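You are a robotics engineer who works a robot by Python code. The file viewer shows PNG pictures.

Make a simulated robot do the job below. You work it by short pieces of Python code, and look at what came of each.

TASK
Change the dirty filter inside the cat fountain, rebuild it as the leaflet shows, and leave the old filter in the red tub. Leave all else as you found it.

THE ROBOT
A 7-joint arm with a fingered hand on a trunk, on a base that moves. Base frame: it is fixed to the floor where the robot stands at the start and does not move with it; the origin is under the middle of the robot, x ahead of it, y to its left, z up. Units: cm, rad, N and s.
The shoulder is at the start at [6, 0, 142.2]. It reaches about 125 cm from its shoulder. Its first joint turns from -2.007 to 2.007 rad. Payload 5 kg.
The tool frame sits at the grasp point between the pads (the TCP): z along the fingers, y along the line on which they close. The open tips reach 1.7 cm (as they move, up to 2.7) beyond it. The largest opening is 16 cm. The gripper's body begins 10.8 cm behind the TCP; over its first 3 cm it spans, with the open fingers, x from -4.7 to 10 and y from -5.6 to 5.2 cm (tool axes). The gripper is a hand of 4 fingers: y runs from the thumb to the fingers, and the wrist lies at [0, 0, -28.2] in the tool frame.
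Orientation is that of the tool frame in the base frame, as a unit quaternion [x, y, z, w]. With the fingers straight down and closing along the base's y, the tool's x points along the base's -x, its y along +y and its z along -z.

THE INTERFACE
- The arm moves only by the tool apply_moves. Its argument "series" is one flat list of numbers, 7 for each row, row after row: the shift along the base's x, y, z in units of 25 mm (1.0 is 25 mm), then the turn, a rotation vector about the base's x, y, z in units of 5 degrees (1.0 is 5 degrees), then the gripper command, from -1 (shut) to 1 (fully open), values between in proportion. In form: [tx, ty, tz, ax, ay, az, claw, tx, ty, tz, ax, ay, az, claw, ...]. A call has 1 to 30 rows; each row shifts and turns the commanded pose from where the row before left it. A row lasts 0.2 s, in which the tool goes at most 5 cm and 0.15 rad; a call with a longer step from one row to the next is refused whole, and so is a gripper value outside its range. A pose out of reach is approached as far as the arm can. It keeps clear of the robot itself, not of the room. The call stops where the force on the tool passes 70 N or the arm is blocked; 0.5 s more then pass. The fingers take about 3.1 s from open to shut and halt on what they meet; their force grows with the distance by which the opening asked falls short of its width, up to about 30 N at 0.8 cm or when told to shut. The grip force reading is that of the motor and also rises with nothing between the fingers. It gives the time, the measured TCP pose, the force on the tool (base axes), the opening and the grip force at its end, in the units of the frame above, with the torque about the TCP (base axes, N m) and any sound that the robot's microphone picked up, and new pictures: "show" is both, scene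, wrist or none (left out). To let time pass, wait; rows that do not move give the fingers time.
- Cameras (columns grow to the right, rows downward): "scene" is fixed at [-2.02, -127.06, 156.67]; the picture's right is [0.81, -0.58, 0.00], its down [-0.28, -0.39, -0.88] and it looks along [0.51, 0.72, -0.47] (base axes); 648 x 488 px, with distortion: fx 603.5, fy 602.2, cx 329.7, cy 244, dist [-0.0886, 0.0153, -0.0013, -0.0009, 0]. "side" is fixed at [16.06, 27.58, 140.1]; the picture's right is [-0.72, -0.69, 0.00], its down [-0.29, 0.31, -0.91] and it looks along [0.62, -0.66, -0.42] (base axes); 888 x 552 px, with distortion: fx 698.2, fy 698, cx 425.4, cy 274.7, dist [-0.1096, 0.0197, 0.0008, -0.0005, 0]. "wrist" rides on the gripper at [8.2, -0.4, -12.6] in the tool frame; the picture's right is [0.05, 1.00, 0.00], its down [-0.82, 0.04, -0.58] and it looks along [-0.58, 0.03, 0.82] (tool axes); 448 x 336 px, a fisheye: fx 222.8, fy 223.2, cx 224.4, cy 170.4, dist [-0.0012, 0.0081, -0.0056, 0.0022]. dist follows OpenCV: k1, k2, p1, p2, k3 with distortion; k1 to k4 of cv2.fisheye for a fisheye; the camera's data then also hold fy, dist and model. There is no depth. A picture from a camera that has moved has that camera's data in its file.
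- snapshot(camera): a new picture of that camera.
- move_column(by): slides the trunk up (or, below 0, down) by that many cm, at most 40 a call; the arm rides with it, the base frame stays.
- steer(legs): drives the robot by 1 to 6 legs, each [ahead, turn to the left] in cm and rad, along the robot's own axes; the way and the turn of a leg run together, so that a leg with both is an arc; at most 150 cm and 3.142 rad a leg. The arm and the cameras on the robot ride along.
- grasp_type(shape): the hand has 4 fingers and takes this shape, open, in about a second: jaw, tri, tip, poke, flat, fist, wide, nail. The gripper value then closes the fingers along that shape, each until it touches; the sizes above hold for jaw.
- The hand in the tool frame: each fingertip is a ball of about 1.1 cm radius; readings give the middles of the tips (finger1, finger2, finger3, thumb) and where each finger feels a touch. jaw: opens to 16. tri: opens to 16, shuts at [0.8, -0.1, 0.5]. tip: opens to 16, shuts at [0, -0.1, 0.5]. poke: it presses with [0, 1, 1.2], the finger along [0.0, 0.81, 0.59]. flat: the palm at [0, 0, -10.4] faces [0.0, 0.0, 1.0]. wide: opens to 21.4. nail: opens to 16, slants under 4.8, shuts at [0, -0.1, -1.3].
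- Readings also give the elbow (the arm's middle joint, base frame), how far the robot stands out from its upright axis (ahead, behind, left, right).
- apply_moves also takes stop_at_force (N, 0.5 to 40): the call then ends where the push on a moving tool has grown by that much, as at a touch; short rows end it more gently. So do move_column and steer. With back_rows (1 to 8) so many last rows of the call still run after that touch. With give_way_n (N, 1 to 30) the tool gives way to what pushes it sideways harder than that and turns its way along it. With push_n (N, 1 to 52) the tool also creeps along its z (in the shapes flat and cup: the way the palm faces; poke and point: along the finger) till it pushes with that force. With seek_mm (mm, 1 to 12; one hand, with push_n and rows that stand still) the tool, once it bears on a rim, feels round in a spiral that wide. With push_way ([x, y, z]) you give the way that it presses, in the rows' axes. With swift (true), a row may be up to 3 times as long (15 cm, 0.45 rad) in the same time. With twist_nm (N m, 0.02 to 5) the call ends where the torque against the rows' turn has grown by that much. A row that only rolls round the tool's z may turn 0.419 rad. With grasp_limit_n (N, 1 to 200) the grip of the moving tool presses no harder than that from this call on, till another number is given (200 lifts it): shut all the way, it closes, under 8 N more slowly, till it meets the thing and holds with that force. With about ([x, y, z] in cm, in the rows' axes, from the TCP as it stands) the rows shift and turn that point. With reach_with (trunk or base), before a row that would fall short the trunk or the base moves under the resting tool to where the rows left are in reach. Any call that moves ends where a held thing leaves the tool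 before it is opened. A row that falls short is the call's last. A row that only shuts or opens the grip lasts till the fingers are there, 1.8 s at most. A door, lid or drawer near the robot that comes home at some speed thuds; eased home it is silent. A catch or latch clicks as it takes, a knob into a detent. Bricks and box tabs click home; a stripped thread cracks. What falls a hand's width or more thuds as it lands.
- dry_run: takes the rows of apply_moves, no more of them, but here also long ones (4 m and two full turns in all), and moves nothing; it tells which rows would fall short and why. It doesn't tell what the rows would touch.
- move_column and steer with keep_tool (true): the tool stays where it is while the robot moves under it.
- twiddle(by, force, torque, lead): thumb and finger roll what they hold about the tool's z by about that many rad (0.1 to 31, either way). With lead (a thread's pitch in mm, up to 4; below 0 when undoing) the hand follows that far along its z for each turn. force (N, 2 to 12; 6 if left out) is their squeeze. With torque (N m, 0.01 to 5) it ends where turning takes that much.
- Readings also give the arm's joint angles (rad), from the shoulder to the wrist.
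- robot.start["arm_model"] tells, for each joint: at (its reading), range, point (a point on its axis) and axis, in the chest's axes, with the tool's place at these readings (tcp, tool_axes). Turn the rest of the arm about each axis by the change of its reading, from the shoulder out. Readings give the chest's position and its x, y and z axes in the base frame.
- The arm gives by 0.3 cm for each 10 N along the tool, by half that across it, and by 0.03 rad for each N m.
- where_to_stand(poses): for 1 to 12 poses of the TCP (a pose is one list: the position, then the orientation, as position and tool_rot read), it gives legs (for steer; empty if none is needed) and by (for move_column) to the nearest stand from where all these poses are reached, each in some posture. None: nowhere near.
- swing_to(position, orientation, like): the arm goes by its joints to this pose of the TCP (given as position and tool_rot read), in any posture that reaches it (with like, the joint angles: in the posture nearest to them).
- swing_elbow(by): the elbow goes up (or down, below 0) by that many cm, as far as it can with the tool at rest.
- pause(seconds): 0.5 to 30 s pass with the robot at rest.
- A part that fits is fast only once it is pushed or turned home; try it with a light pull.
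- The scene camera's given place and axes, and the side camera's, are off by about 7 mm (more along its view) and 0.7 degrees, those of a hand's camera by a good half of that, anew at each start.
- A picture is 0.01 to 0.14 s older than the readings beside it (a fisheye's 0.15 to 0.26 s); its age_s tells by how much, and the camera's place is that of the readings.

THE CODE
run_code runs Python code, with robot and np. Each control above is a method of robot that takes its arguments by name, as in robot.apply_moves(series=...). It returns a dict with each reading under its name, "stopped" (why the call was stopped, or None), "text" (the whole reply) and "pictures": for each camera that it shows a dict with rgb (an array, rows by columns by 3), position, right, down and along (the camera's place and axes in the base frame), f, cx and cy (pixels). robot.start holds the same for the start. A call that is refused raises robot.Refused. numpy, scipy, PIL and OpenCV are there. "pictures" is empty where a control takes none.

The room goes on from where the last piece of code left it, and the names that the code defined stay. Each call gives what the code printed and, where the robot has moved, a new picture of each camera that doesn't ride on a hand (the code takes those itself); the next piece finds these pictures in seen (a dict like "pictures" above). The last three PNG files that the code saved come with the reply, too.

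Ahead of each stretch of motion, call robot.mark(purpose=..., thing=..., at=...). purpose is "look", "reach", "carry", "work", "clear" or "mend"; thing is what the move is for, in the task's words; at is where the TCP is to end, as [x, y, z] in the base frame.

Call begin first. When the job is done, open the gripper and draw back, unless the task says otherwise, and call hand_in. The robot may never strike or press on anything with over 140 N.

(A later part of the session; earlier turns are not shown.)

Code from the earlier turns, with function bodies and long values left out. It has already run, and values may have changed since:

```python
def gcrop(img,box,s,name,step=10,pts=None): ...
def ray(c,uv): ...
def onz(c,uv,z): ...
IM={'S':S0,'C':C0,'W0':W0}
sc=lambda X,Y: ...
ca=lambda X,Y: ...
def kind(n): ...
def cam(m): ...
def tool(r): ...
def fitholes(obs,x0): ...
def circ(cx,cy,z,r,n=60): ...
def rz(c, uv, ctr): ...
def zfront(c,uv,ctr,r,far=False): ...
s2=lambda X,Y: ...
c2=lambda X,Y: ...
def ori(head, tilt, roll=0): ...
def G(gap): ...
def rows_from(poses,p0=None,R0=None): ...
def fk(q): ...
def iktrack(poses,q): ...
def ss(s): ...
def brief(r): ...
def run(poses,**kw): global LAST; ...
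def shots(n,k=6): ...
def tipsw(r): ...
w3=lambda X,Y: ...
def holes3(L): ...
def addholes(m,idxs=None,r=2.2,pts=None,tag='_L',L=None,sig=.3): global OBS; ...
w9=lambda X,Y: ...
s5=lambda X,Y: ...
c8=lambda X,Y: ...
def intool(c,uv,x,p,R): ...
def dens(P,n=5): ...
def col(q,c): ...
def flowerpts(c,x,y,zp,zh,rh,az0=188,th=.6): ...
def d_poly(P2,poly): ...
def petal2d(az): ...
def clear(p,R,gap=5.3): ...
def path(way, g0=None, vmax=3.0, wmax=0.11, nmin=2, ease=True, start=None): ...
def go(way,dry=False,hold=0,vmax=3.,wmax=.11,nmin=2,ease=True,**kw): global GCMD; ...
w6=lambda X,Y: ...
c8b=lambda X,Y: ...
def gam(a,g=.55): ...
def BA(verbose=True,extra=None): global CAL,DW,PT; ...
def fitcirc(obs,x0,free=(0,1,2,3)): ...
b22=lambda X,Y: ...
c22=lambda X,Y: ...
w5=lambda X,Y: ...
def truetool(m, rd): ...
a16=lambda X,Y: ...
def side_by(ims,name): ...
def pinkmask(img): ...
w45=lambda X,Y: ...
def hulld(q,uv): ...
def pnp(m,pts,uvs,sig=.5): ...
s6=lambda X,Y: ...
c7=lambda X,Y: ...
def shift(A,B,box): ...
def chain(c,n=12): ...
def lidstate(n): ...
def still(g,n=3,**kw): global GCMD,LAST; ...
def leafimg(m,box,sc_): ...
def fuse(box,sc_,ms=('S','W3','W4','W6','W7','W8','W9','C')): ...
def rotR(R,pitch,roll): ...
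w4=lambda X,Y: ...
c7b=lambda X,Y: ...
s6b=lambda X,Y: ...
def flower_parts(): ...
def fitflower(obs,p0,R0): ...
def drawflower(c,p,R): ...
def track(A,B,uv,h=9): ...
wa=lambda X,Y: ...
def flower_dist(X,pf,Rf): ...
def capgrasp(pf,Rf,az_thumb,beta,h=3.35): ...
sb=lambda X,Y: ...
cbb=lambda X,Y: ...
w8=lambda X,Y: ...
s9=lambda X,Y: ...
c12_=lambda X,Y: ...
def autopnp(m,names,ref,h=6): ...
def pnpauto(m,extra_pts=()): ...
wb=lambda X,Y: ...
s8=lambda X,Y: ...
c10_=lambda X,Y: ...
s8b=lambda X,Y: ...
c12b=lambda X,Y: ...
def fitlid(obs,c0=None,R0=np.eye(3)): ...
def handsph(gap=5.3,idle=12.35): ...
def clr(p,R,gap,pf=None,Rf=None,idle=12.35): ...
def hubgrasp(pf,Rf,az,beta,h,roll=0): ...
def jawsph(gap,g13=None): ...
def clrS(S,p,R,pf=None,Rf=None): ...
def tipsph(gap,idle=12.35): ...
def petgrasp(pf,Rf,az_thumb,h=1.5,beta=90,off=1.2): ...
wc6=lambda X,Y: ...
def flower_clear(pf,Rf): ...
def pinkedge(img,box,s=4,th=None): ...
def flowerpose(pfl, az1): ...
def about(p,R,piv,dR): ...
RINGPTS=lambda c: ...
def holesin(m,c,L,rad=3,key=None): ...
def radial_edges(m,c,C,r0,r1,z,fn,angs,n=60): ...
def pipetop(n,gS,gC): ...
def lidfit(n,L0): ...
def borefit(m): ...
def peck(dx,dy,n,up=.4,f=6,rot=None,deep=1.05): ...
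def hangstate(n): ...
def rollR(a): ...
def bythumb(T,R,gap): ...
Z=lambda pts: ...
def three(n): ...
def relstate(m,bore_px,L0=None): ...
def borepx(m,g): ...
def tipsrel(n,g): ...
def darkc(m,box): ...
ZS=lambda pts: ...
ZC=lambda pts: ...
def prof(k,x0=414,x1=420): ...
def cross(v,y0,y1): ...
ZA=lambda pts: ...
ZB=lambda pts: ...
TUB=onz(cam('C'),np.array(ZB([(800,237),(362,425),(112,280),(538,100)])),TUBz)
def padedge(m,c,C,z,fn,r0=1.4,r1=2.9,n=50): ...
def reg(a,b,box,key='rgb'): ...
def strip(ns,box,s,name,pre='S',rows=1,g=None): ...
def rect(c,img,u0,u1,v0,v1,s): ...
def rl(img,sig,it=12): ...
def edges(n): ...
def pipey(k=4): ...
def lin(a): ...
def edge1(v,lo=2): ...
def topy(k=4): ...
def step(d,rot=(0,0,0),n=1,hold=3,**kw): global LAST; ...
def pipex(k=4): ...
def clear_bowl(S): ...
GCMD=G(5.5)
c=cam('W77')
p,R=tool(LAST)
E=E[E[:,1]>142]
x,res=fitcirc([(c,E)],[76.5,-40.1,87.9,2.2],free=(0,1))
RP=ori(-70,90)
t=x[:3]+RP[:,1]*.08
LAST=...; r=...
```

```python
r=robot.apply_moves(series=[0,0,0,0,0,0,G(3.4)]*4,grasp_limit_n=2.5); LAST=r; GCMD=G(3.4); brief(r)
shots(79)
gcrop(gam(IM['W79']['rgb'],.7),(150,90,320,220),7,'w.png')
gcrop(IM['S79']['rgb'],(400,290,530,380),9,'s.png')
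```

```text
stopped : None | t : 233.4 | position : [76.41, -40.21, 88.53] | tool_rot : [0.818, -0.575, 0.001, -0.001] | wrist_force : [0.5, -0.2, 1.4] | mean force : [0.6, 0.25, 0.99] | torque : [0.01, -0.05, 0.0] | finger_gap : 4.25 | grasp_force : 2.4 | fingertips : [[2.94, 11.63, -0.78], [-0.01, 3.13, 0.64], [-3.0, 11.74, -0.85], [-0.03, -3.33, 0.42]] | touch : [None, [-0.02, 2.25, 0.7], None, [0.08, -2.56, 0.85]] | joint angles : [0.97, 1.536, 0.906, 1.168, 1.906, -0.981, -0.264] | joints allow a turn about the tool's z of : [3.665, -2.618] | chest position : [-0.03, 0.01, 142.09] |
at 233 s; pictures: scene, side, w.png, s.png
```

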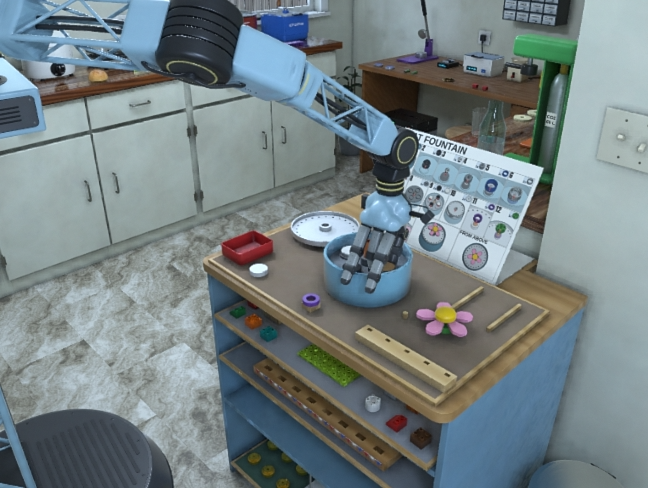

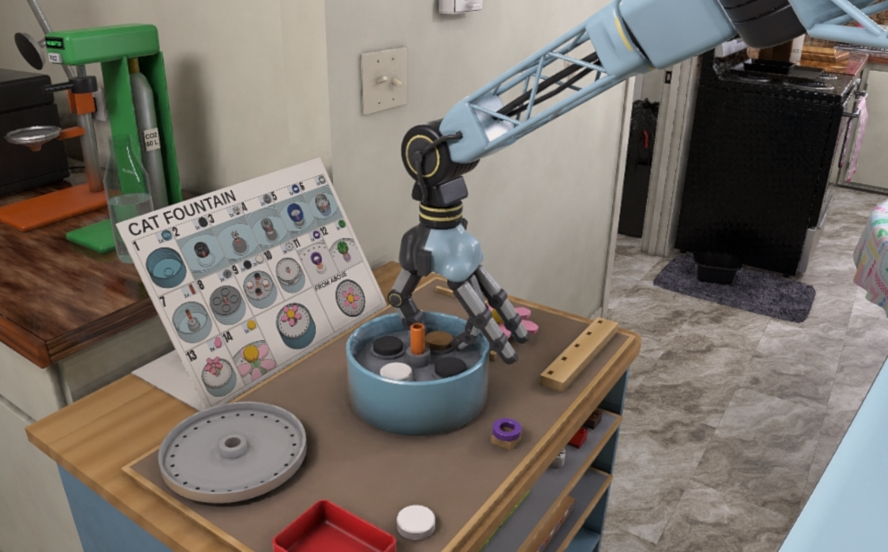

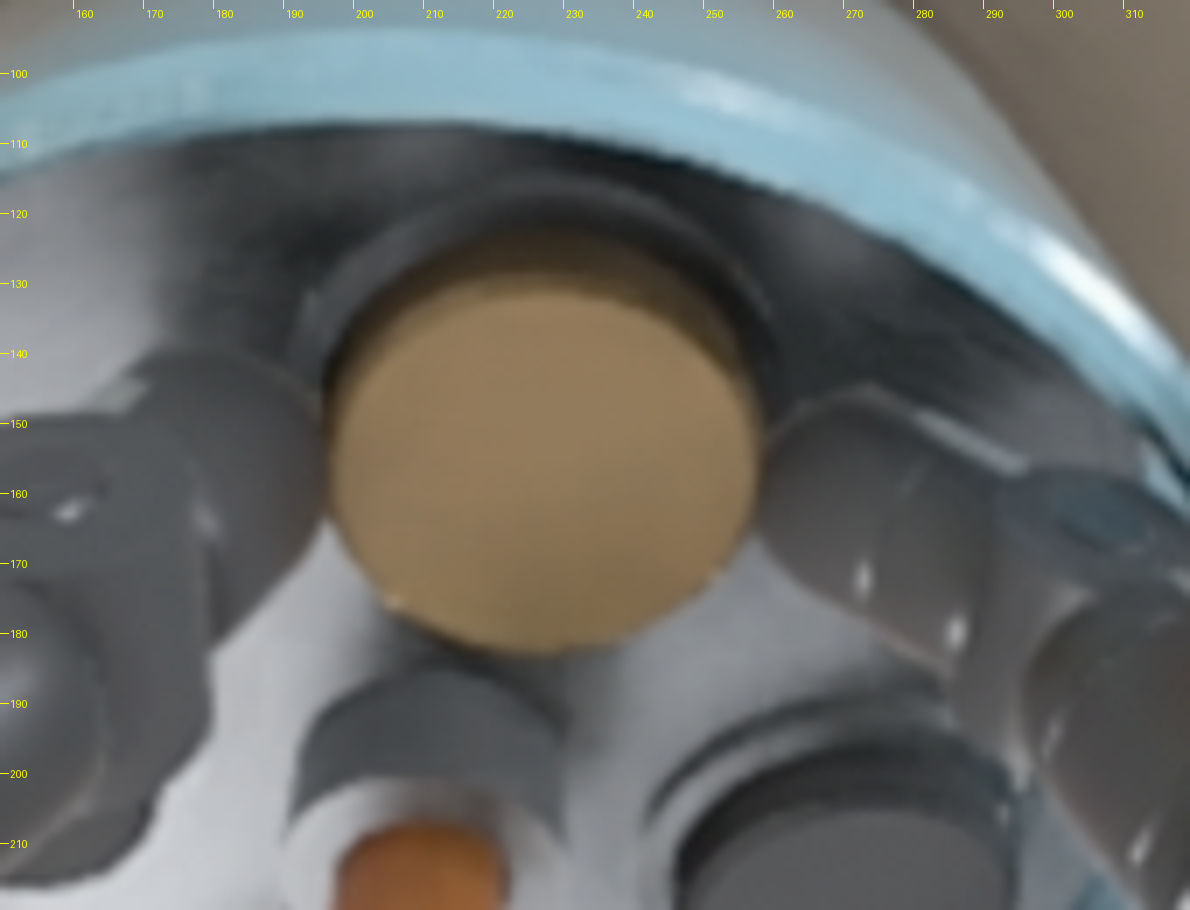

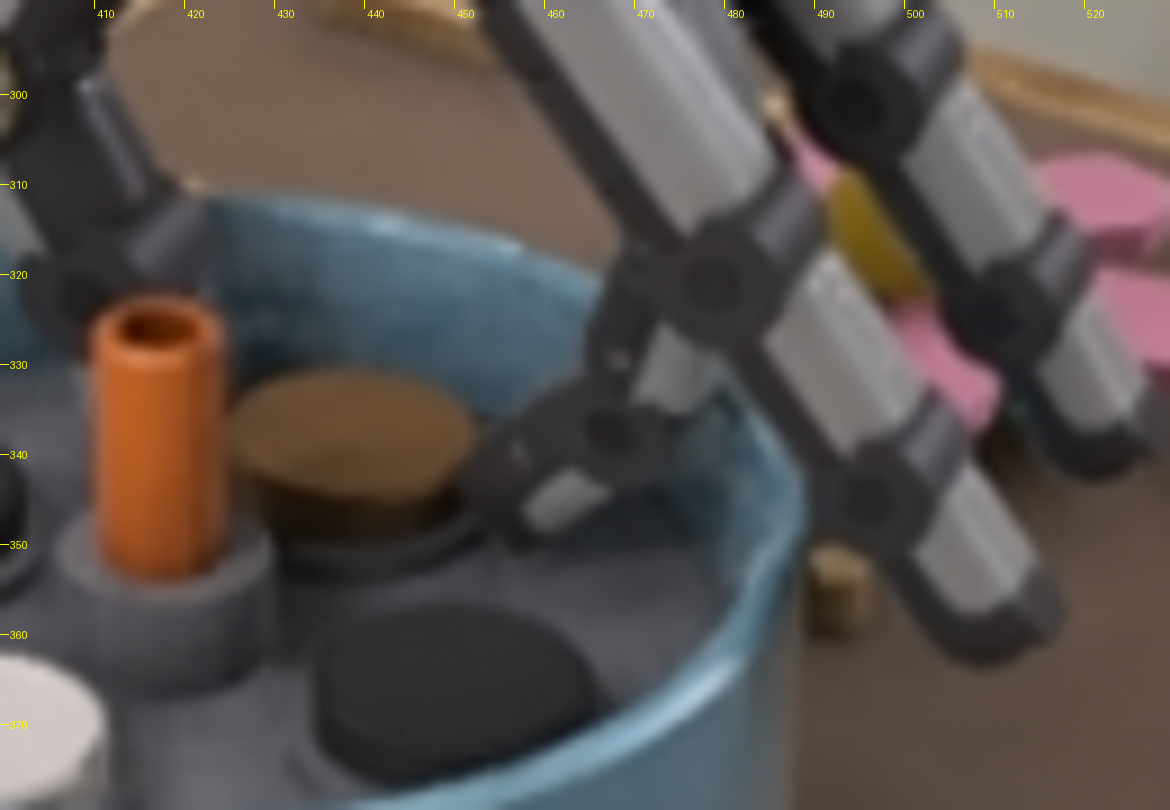

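```python
PPAD,RPAD=tool(LAST)
robot.mark(purpose='carry',thing='dirty filter',at=[60.0,-5.7,83.6])
r=robot.apply_moves(series=sum([[0,0,d/2.5,0,0,0,GCMD] for d in (.1,.15,.25,.4,.5,.6)],[]),stop_at_force=4); LAST=r; brief(r)
shots(80)
gcrop(gam(IM['W80']['rgb'],.7),(150,70,320,220),7,'w.png')
gcrop(IM['S80']['rgb'],(370,290,500,380),9,'s.png')
```

```text
stopped : None | t : 235.1 | position : [76.28, -40.03, 90.69] | tool_rot : [0.818, -0.575, 0.001, 0.0] | wrist_force : [-0.3, -0.2, -0.3] | torque : [0.02, 0.0, 0.01] | finger_gap : 4.05 | grasp_force : 2.3 | fingertips : [[3.01, 11.24, -0.58], [-0.01, 3.13, 0.64], [-3.0, 11.2, -0.44], [0.0, -3.15, 0.44]] | touch : [None, [-0.15, 2.2, 0.62], None, [0.19, -2.13, 0.55]] | joint angles : [0.981, 1.506, 0.913, 1.197, 1.915, -0.993, -0.253] | joints allow a turn about the tool's z of : [3.665, -2.793] | chest position : [-0.04, 0.01, 142.09] |
at 235 s; pictures: scene, side, w.png, s.png
```

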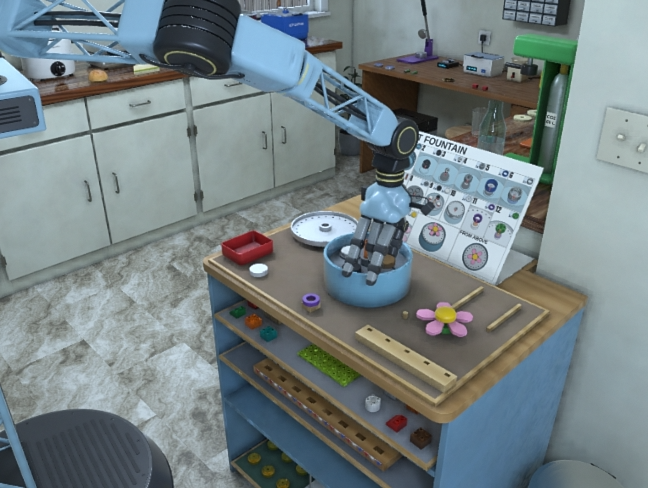

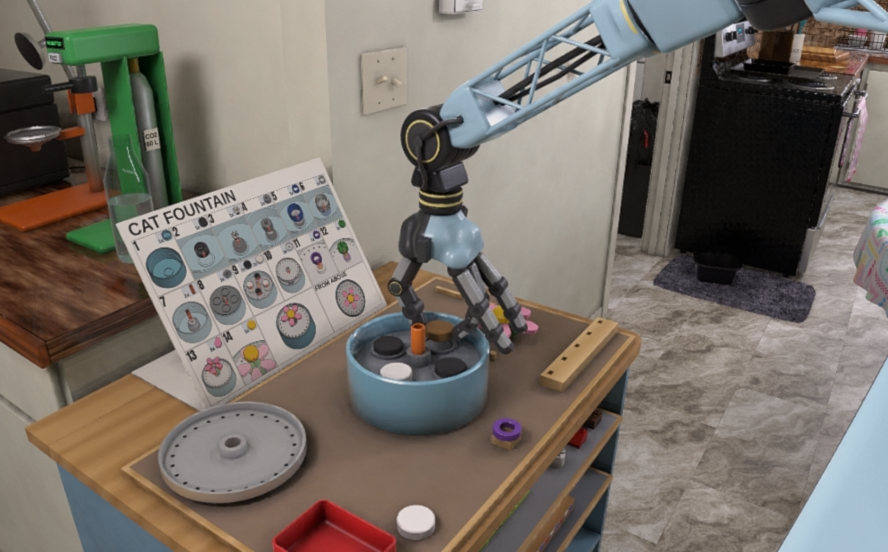

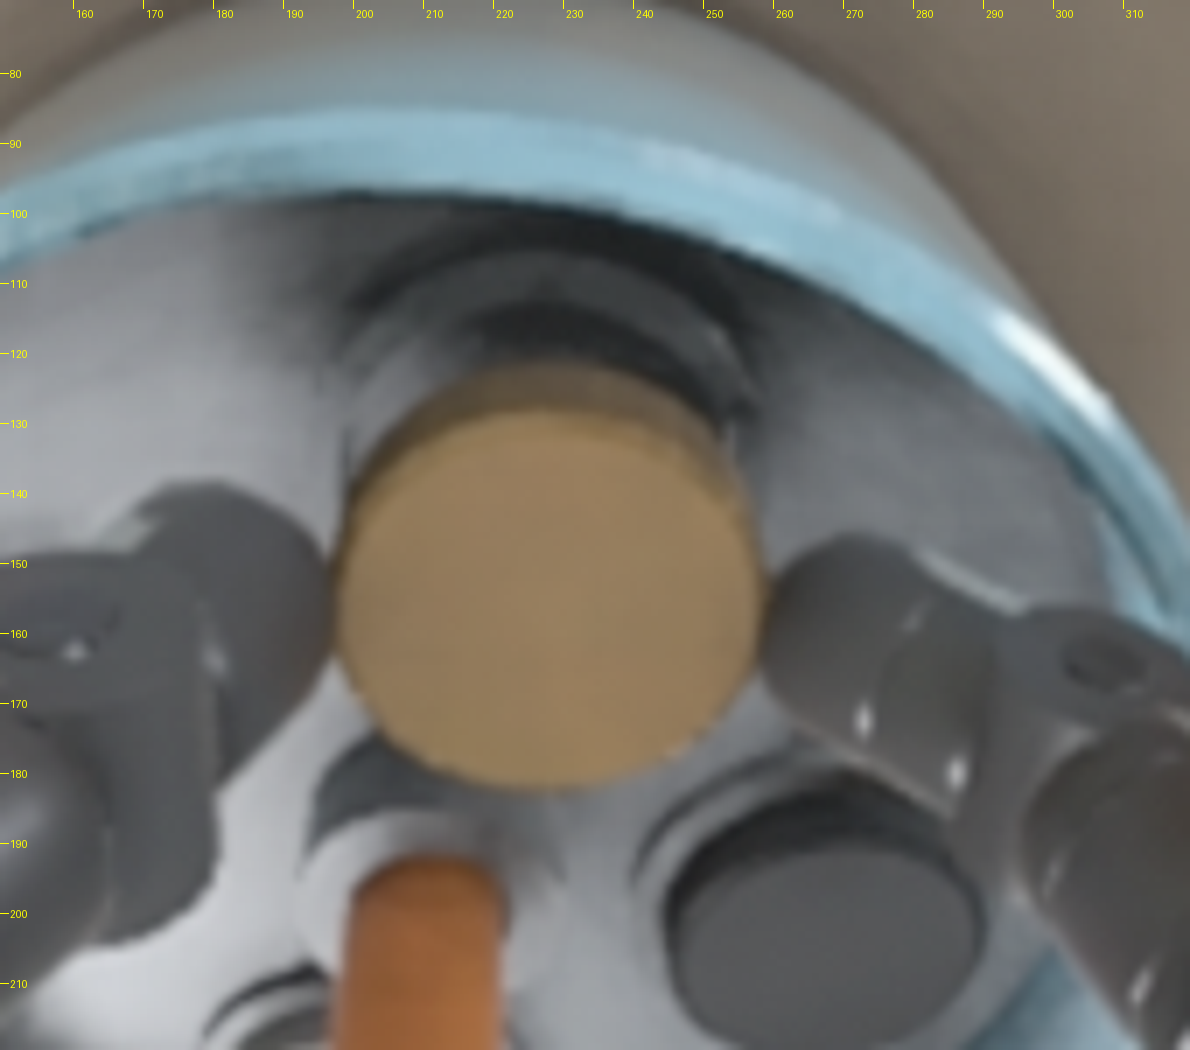

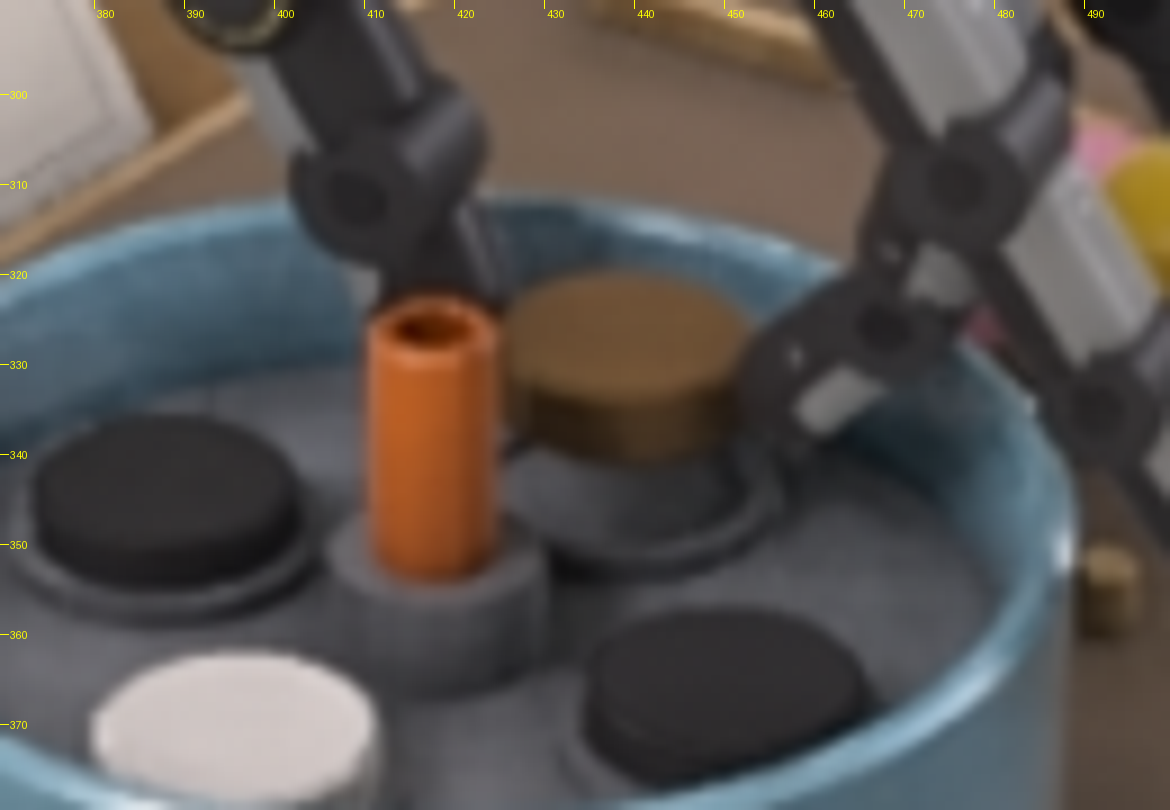

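```python
print(TUB)
RT=ori(-81,90)
way=[(np.array([75.8,-40.0,93.8]),ori(-71,90),GCMD),(np.array([72.5,-35.5,96.3]),ori(-73,90),GCMD),(np.array([63.0,-14.0,94.0]),ori(-79,90),GCMD),(np.array([60.2,-6.3,89.5]),RT,GCMD),(np.array([60.0,-5.8,86.6]),RT,GCMD)]
ps=go(way,dry=True,vmax=2.8)
r=go(way,vmax=2.8,hold=1)
shots(81)
c=cam('W81')
gcrop(gam(IM['W81']['rgb'],.8),(110,50,350,250),5,'w.png')
gcrop(IM['S81']['rgb'],(230,400,470,552),5,'s.png')
```

```text
[[ 65.938  -8.846  84.387]
 [ 55.3   -10.571  84.387]
 [ 54.059  -2.67   84.387]
 [ 64.652  -0.696  84.387]]
21 every row is in reach
stopped : None | t : 239.7 | position : [60.21, -5.78, 86.56] | tool_rot : [0.762, -0.648, -0.003, -0.001] | wrist_force : [0.4, -0.3, 0.4] | torque : [-0.04, 0.03, 0.02] | finger_gap : 4.04 | grasp_force : 2.4 | fingertips : [[3.01, 11.24, -0.58], [-0.01, 3.13, 0.64], [-3.0, 11.2, -0.44], [0.0, -3.15, 0.44]] | touch : [None, [-0.09, 2.16, 0.63], None, [0.11, -2.14, 0.56]] | joint angles : [0.763, 1.367, 0.749, 1.95, 1.463, -0.733, 0.983] | joints allow a turn about the tool's z of : [2.094, -4.014] | chest position : [-0.01, -0.03, 142.13] | 
  err to goal [ 0.21  0.02 -0.04] [0.31  0.187 0.245]
at 240 s; pictures: scene, side, w.png, s.png
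```

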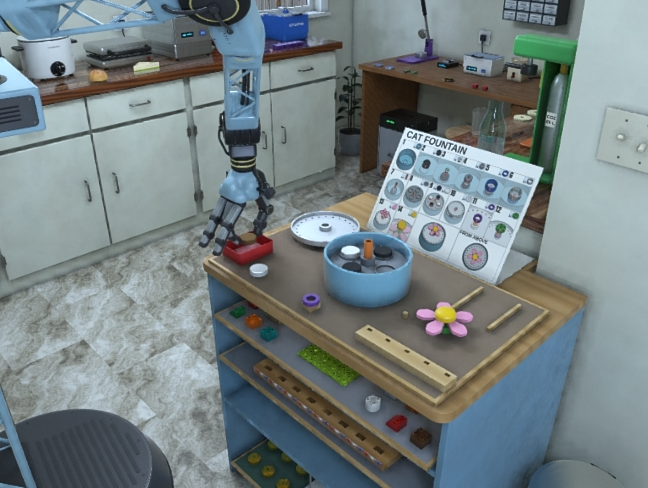

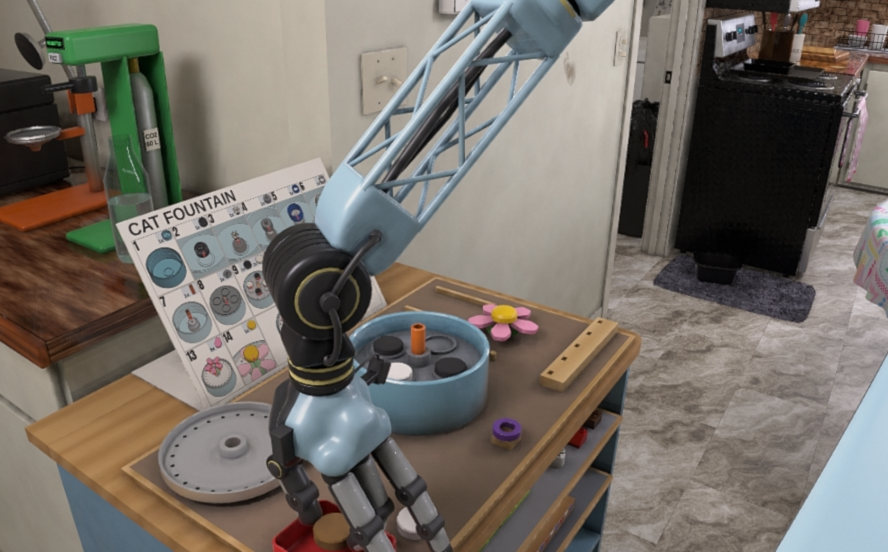

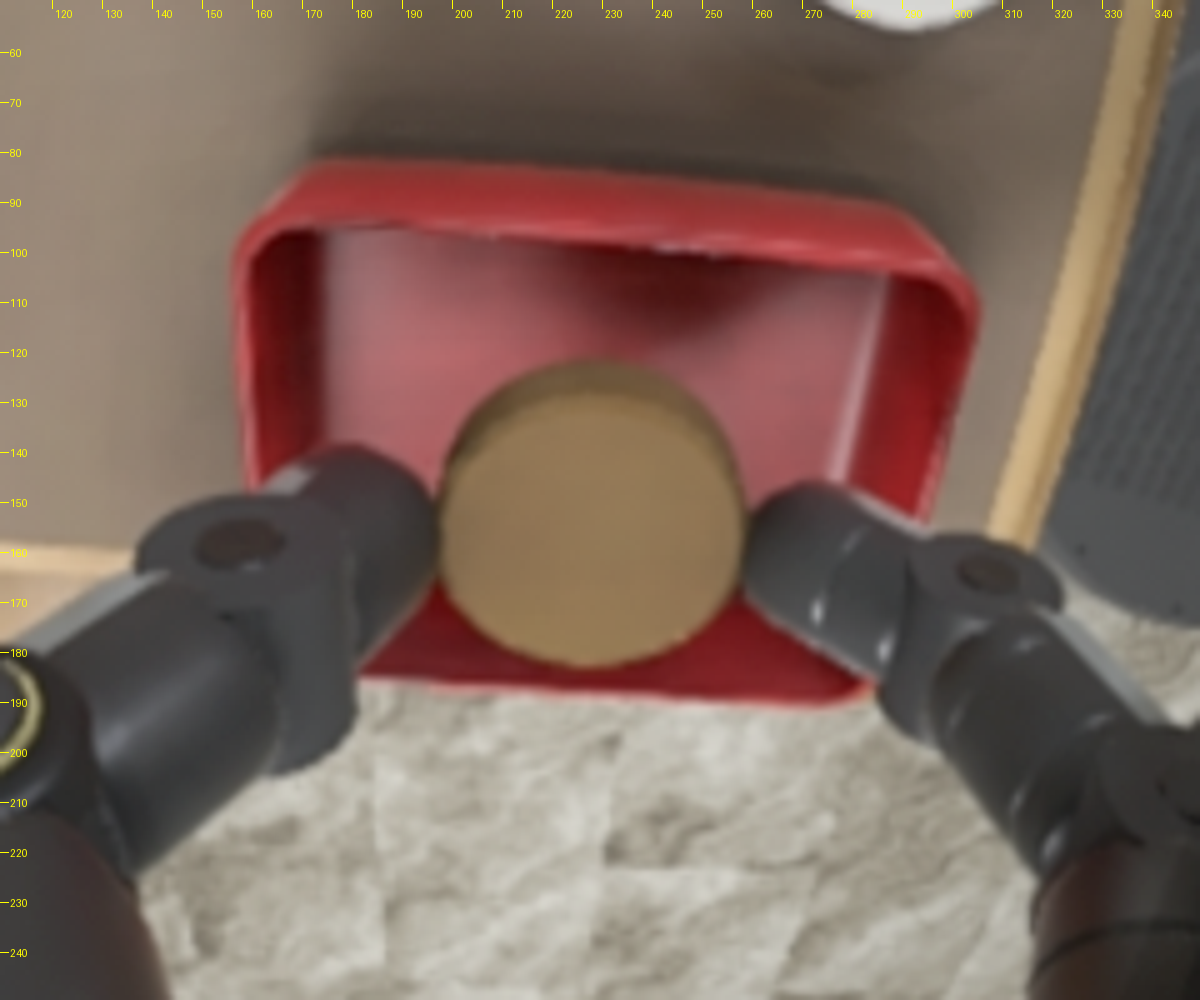

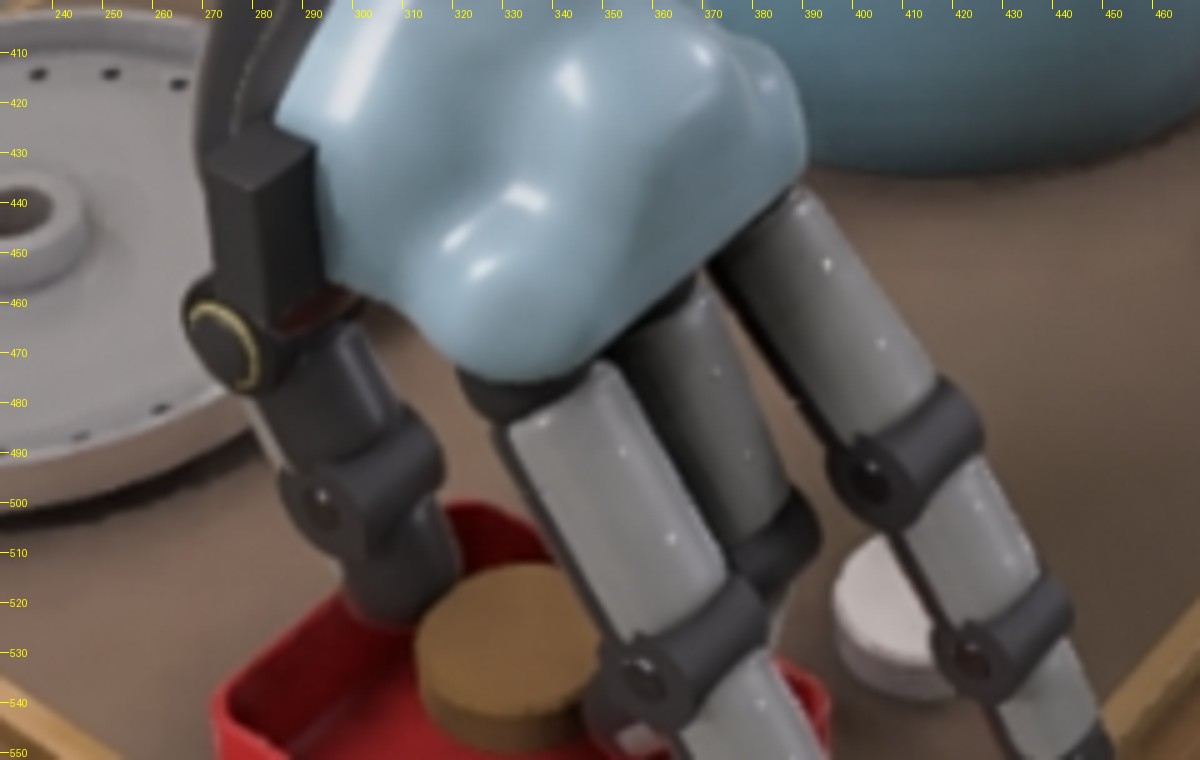

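```python
c=cam('W81'); p,R=tool(LAST)
for nme,uv in (('left inner',(159.5,125)),('left inner',(160.5,142)),('right inner',(299.5,125)),('right inner',(294,150)),('near',(230,98.5)),('far',(230,187.5))):
    X=onz(c,np.array(uv,float),84.39); print(nme,(R.T@(X-p)).round(2))
# DIP axles
for nme,uv,xf in (('f2 DIP',(307.5,164),1.05),('th DIP',(158,158),1.25)):
    d=ray(c,np.array(uv,float))[0]; o=R.T@(c['position']-p); d=R.T@d; print(nme,(o+d*(xf-o[0])/d[0]).round(2))
```

```text
left inner [ 1.56 -5.02  2.15]
left inner [ 0.14 -5.05  2.16]
right inner [2.25 5.19 2.17]
right inner [0.1  5.25 2.18]
near [ 3.76 -0.06  2.15]
far [-3.98  0.55  2.19]
f2 DIP [ 1.05  5.04 -1.17]
th DIP [ 1.25 -4.14 -1.74]
at 240 s; pictures: none, as the robot has not moved
```

```python
t=p+R[:,1]*(-.15)+R[:,0]*(-.1); t[2]=84.9
r=go([(t,RT,GCMD)],vmax=.6,nmin=3,stop_at_force=2)
robot.mark(purpose='clear',thing='dirty filter',at=t.tolist())
r=still(G(4.75),2)
shots(82)
gcrop(gam(IM['W82']['rgb'],.8),(110,20,370,250),4.5,'w.png')
c=cam('W81')
for uv in ((307,152),(320,100),(332,55),(316,158),(329,100),(342,55)):
    print(uv,onz(c,np.array(uv,float),81.1).round(2),onz(c,np.array(uv,float),81.6).round(2))
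gcrop(IM['S76']['rgb'],(370,470,500,552),9,'s.png')
```

```text
stopped : None | t : 241.0 | position : [60.31, -5.81, 84.83] | tool_rot : [0.761, -0.649, 0.001, -0.001] | wrist_force : [0.3, -0.1, 0.5] | torque : [-0.01, -0.03, -0.02] | finger_gap : 4.04 | grasp_force : 2.8 | fingertips : [[3.01, 11.24, -0.58], [-0.01, 3.13, 0.64], [-3.0, 11.2, -0.44], [0.0, -3.15, 0.44]] | touch : [None, [-0.12, 2.24, 0.65], None, [0.14, -2.04, 0.57]] | joint angles : [0.749, 1.391, 0.73, 1.932, 1.426, -0.723, 1.007] | joints allow a turn about the tool's z of : [2.094, -4.014] | chest position : [-0.02, -0.01, 142.12] | 
  err to goal [-0.032 -0.153 -0.07 ] [ 0.013 -0.162  0.083]
stopped : None | t : 242.4 | position : [60.29, -5.81, 84.84] | tool_rot : [0.761, -0.649, 0.001, -0.001] | wrist_force : [-0.2, 0.4, 0.6] | mean force : [0.25, -0.17, 0.19] | torque : [-0.01, 0.0, 0.02] | finger_gap : 4.66 | grasp_force : 0.0 | fingertips : [[2.94, 12.29, -1.33], [-0.01, 3.39, 0.58], [-3.03, 12.12, -1.24], [0.04, -3.66, 0.32]] | joint angles : [0.749, 1.391, 0.731, 1.932, 1.426, -0.723, 1.009] | joints allow a turn about the tool's z of : [2.094, -4.014] | chest position : [-0.02, -0.02, 142.12] | 
(307, 152) [51.98 -5.2  81.1 ] [52.27 -5.45 81.6 ]
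(320, 100) [ 52.93 -10.49  81.1 ] [ 53.19 -10.58  81.6 ]
(332, 55) [ 53.37 -14.6   81.1 ] [ 53.63 -14.58  81.6 ]
(316, 158) [50.71 -4.8  81.1 ] [51.03 -5.05 81.6 ]
(329, 100) [ 52.08 -10.77  81.1 ] [ 52.37 -10.86  81.6 ]
(342, 55) [ 52.48 -14.97  81.1 ] [ 52.76 -14.94  81.6 ]
at 242 s; pictures: scene, side, w.png, s.png
```

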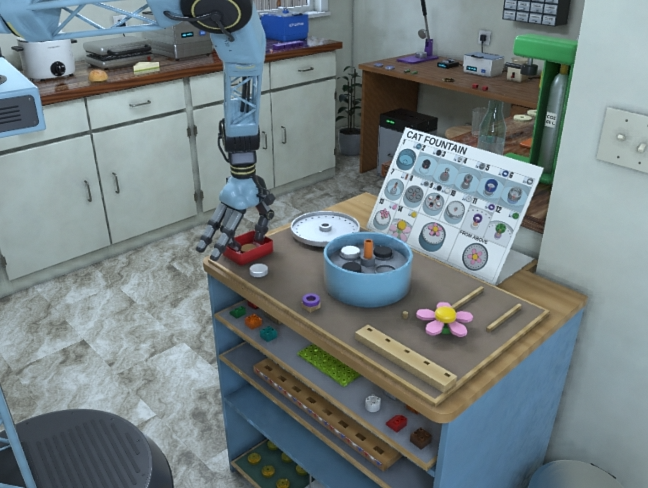

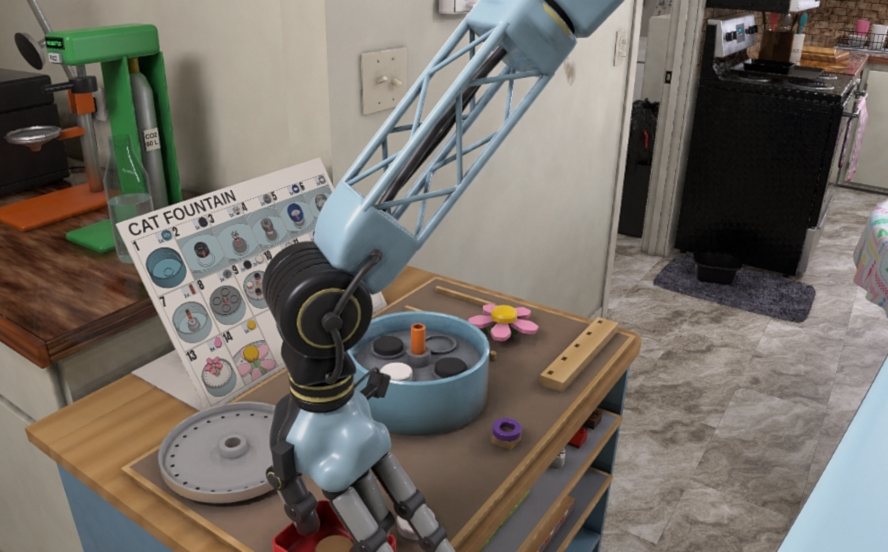

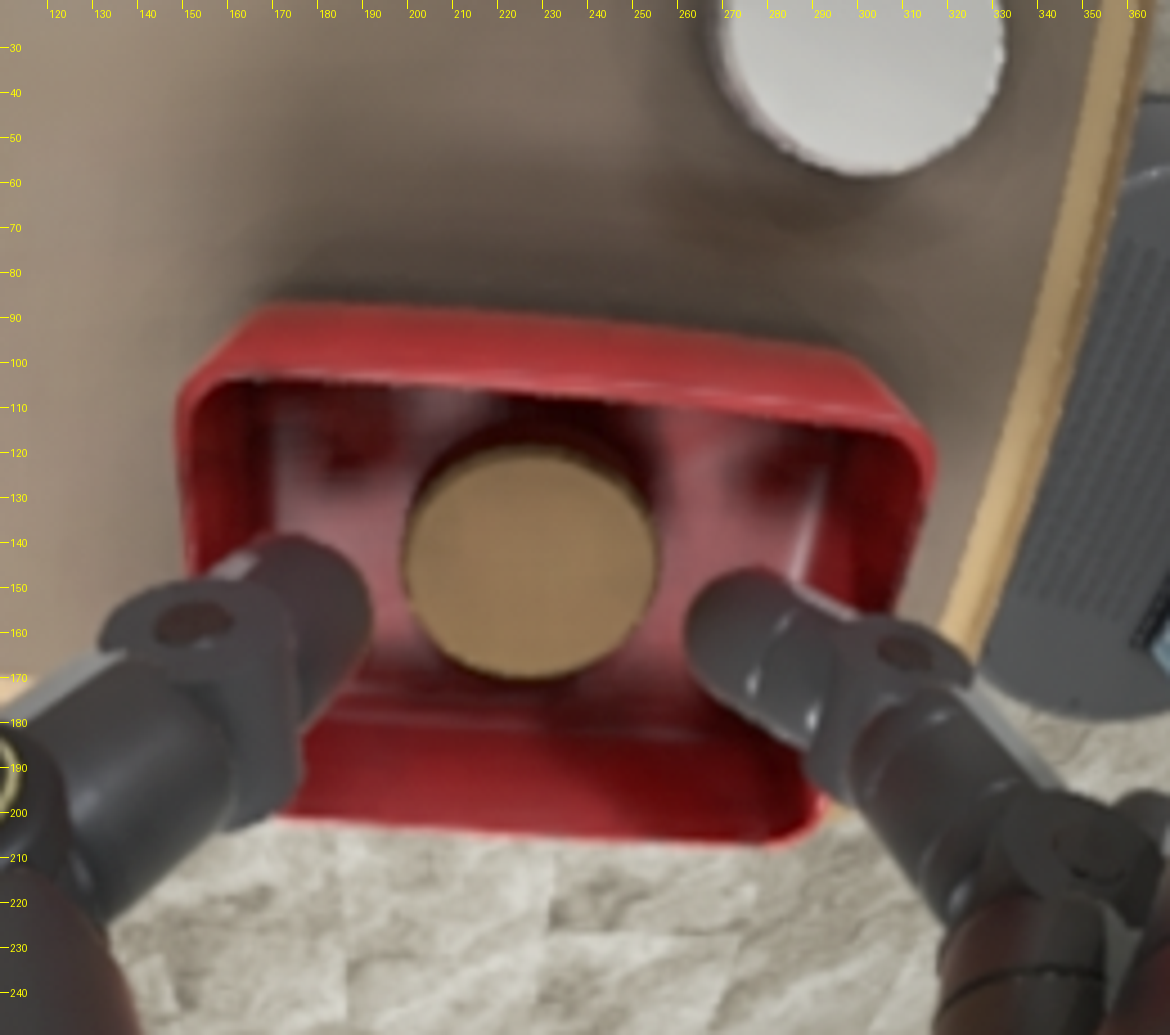

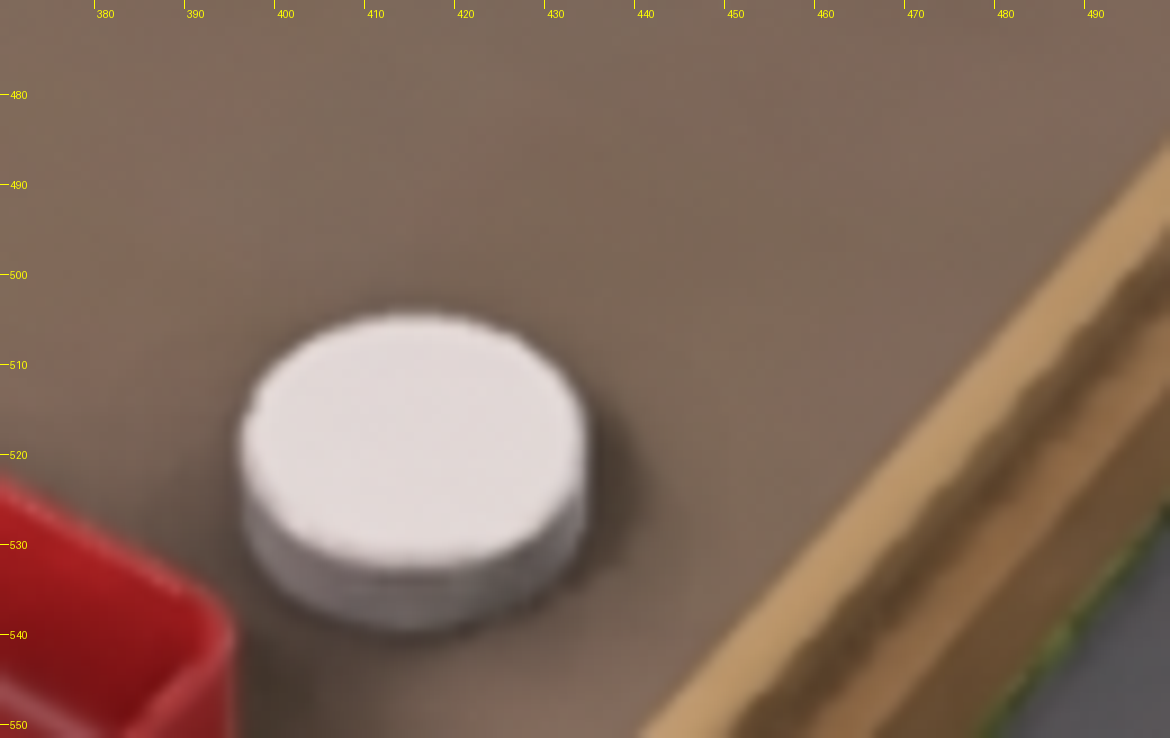

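```python
RN=ori(-52,90)
robot.mark(purpose='reach',thing='new filter',at=[57.55,-15.6,82.9])
p,R=tool(LAST)
way=[(p+[0,-.1,2.2],ori(-79,90),G(4.75)),(np.array([59.2,-10.0,88.2]),ori(-68,90),G(5.1)),(np.array([57.7,-15.0,87.0]),ori(-56,90),G(5.3)),(np.array([57.55,-15.6,84.7]),RN,G(5.3))]
r=go(way,vmax=1.8,wmax=.1,hold=1)
shots(83)
c=cam('W83'); p,R=tool(LAST)
E=padedge('W83',c,(57.53,-15.6),82.17,lambda s:s[:,2]); E=E[E[:,1]>138]
x,res=fitcirc([(c,E)],[57.5,-15.6,82.17,2.2],free=(0,1,2)); print(x,res,(R.T@(x[:3]-p)).round(2))
x,res=fitcirc([(c,E)],[57.5,-15.6,82.1,2.2],free=(0,1)); print(x,res,(R.T@(x[:3]-p)).round(2))
gcrop(gam(IM['W83']['rgb'],.8),(130,70,340,230),5.5,'w.png',pts=[tuple(q) for q in E])
```

```text
stopped : None | t : 245.0 | position : [57.53, -15.58, 84.76] | tool_rot : [0.897, -0.442, -0.002, -0.001] | wrist_force : [-0.4, -0.5, -0.3] | torque : [0.01, 0.01, 0.01] | finger_gap : 5.14 | grasp_force : 0.0 | fingertips : [[2.98, 12.4, -1.48], [0.08, 3.59, 0.55], [-3.03, 12.28, -1.24], [-0.04, -3.91, 0.38]] | joint angles : [0.881, 1.34, 0.658, 1.946, 1.459, -0.641, 0.349] | joints allow a turn about the tool's z of : [2.793, -3.316] | chest position : [0.05, -0.06, 142.04] | 
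  err to goal [-0.02  0.02  0.06] [ 0.203  0.156 -0.464]
[ 57.234 -15.307  81.926   2.2  ] [ 0.8  0.  -0.3 -0.4 -0.2 -0.2 -0.1  0.1  0.   0.3 -0.   0.1 -0.3  0.6  0.3 -0.2 -0.6] [-0.38  0.07  2.84]
[ 57.32  -15.403  82.1     2.2  ] [ 1.2  0.3 -0.  -0.3 -0.1 -0.2 -0.1  0.1 -0.   0.2 -0.   0.1 -0.2  0.7  0.6  0.1 -0.2] [-0.26  0.06  2.66]
at 245 s; pictures: scene, side, w.png
```

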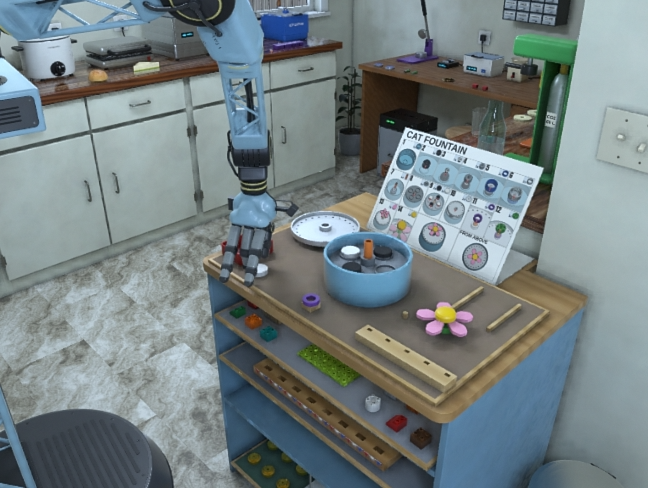

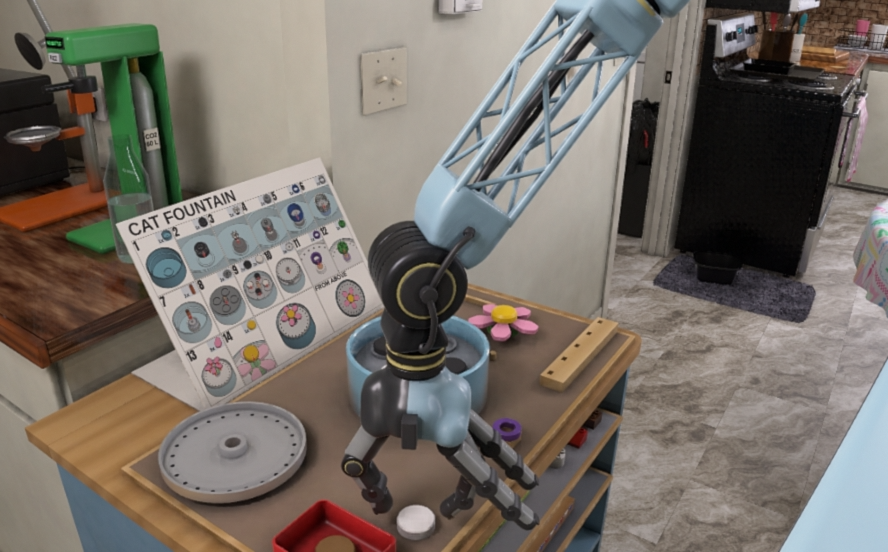

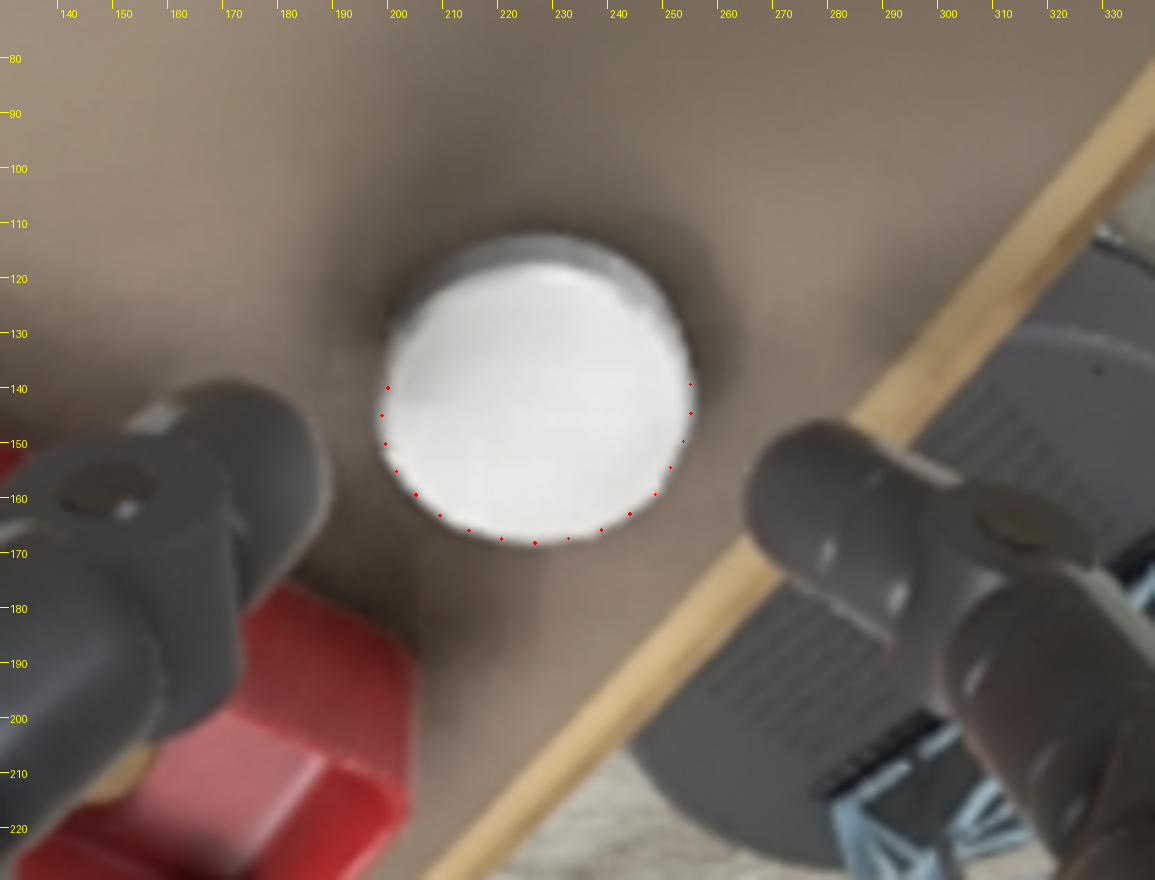

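```python
t=np.array([57.29,-15.37,83.3])+RN[:,1]*.04
for uv in ((284,143),(265,167),(245,187)):
    X=onz(c,np.array(uv,float),81.6); print((RN.T@(X-t)).round(2))
r=go([(np.array([t[0],t[1],83.9]),RN,G(4.8)),(t,RN,G(4.8))],vmax=.45,nmin=3,stop_at_force=2)
if not r['stopped']:
    r=robot.apply_moves(series=[0,0,-.1/2.5,0,0,0,GCMD]*8,stop_at_force=2); LAST=r; brief(r)
shots(84)
gcrop(gam(IM['W84']['rgb'],.8),(150,90,320,220),7,'w.png')
gcrop(IM['S84']['rgb'],(360,470,490,552),9,'s.png')
```

```text
[0.27 4.6  1.7 ]
[-2.19  3.39  1.7 ]
[-4.52  1.91  1.7 ]
stopped : None | t : 246.5 | position : [57.34, -15.34, 83.37] | tool_rot : [0.899, -0.437, 0.002, -0.001] | wrist_force : [-0.4, 1.1, 0.1] | torque : [0.0, 0.03, -0.01] | finger_gap : 4.82 | grasp_force : 0.1 | fingertips : [[3.07, 12.52, -1.48], [-0.06, 3.45, 0.72], [-3.07, 12.28, -1.3], [0.04, -3.71, 0.38]] | joint angles : [0.871, 1.361, 0.641, 1.939, 1.412, -0.632, 0.38] | joints allow a turn about the tool's z of : [2.793, -3.316] | chest position : [0.06, -0.06, 142.04] | 
  err to goal [0.082 0.055 0.07 ] [ 0.003 -0.256  0.152]
stopped : stopped in row 6: the force on the tool changed by as much as was asked; the commanded pose now lies on the row's line, as far along as the tool got | t : 248.3 | position : [57.36, -15.36, 82.87] | tool_rot : [0.899, -0.438, 0.002, -0.001] | wrist_force : [0.1, 0.8, -0.1] | torque : [-0.01, -0.01, -0.01] | finger_gap : 4.89 | grasp_force : 0.1 | fingertips : [[3.07, 12.52, -1.48], [-0.03, 3.41, 0.66], [-3.07, 12.28, -1.3], [0.04, -3.71, 0.38]] | joint angles : [0.867, 1.368, 0.637, 1.932, 1.407, -0.63, 0.382] | joints allow a turn about the tool's z of : [2.793, -3.316] | chest position : [0.07, -0.06, 142.04] | stopped in row 6 : the force on the tool changed by as much as was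 asked; the commanded pose now lies on the row's line, as far along as the tool got |
at 248 s; pictures: scene, side, w.png, s.png
```

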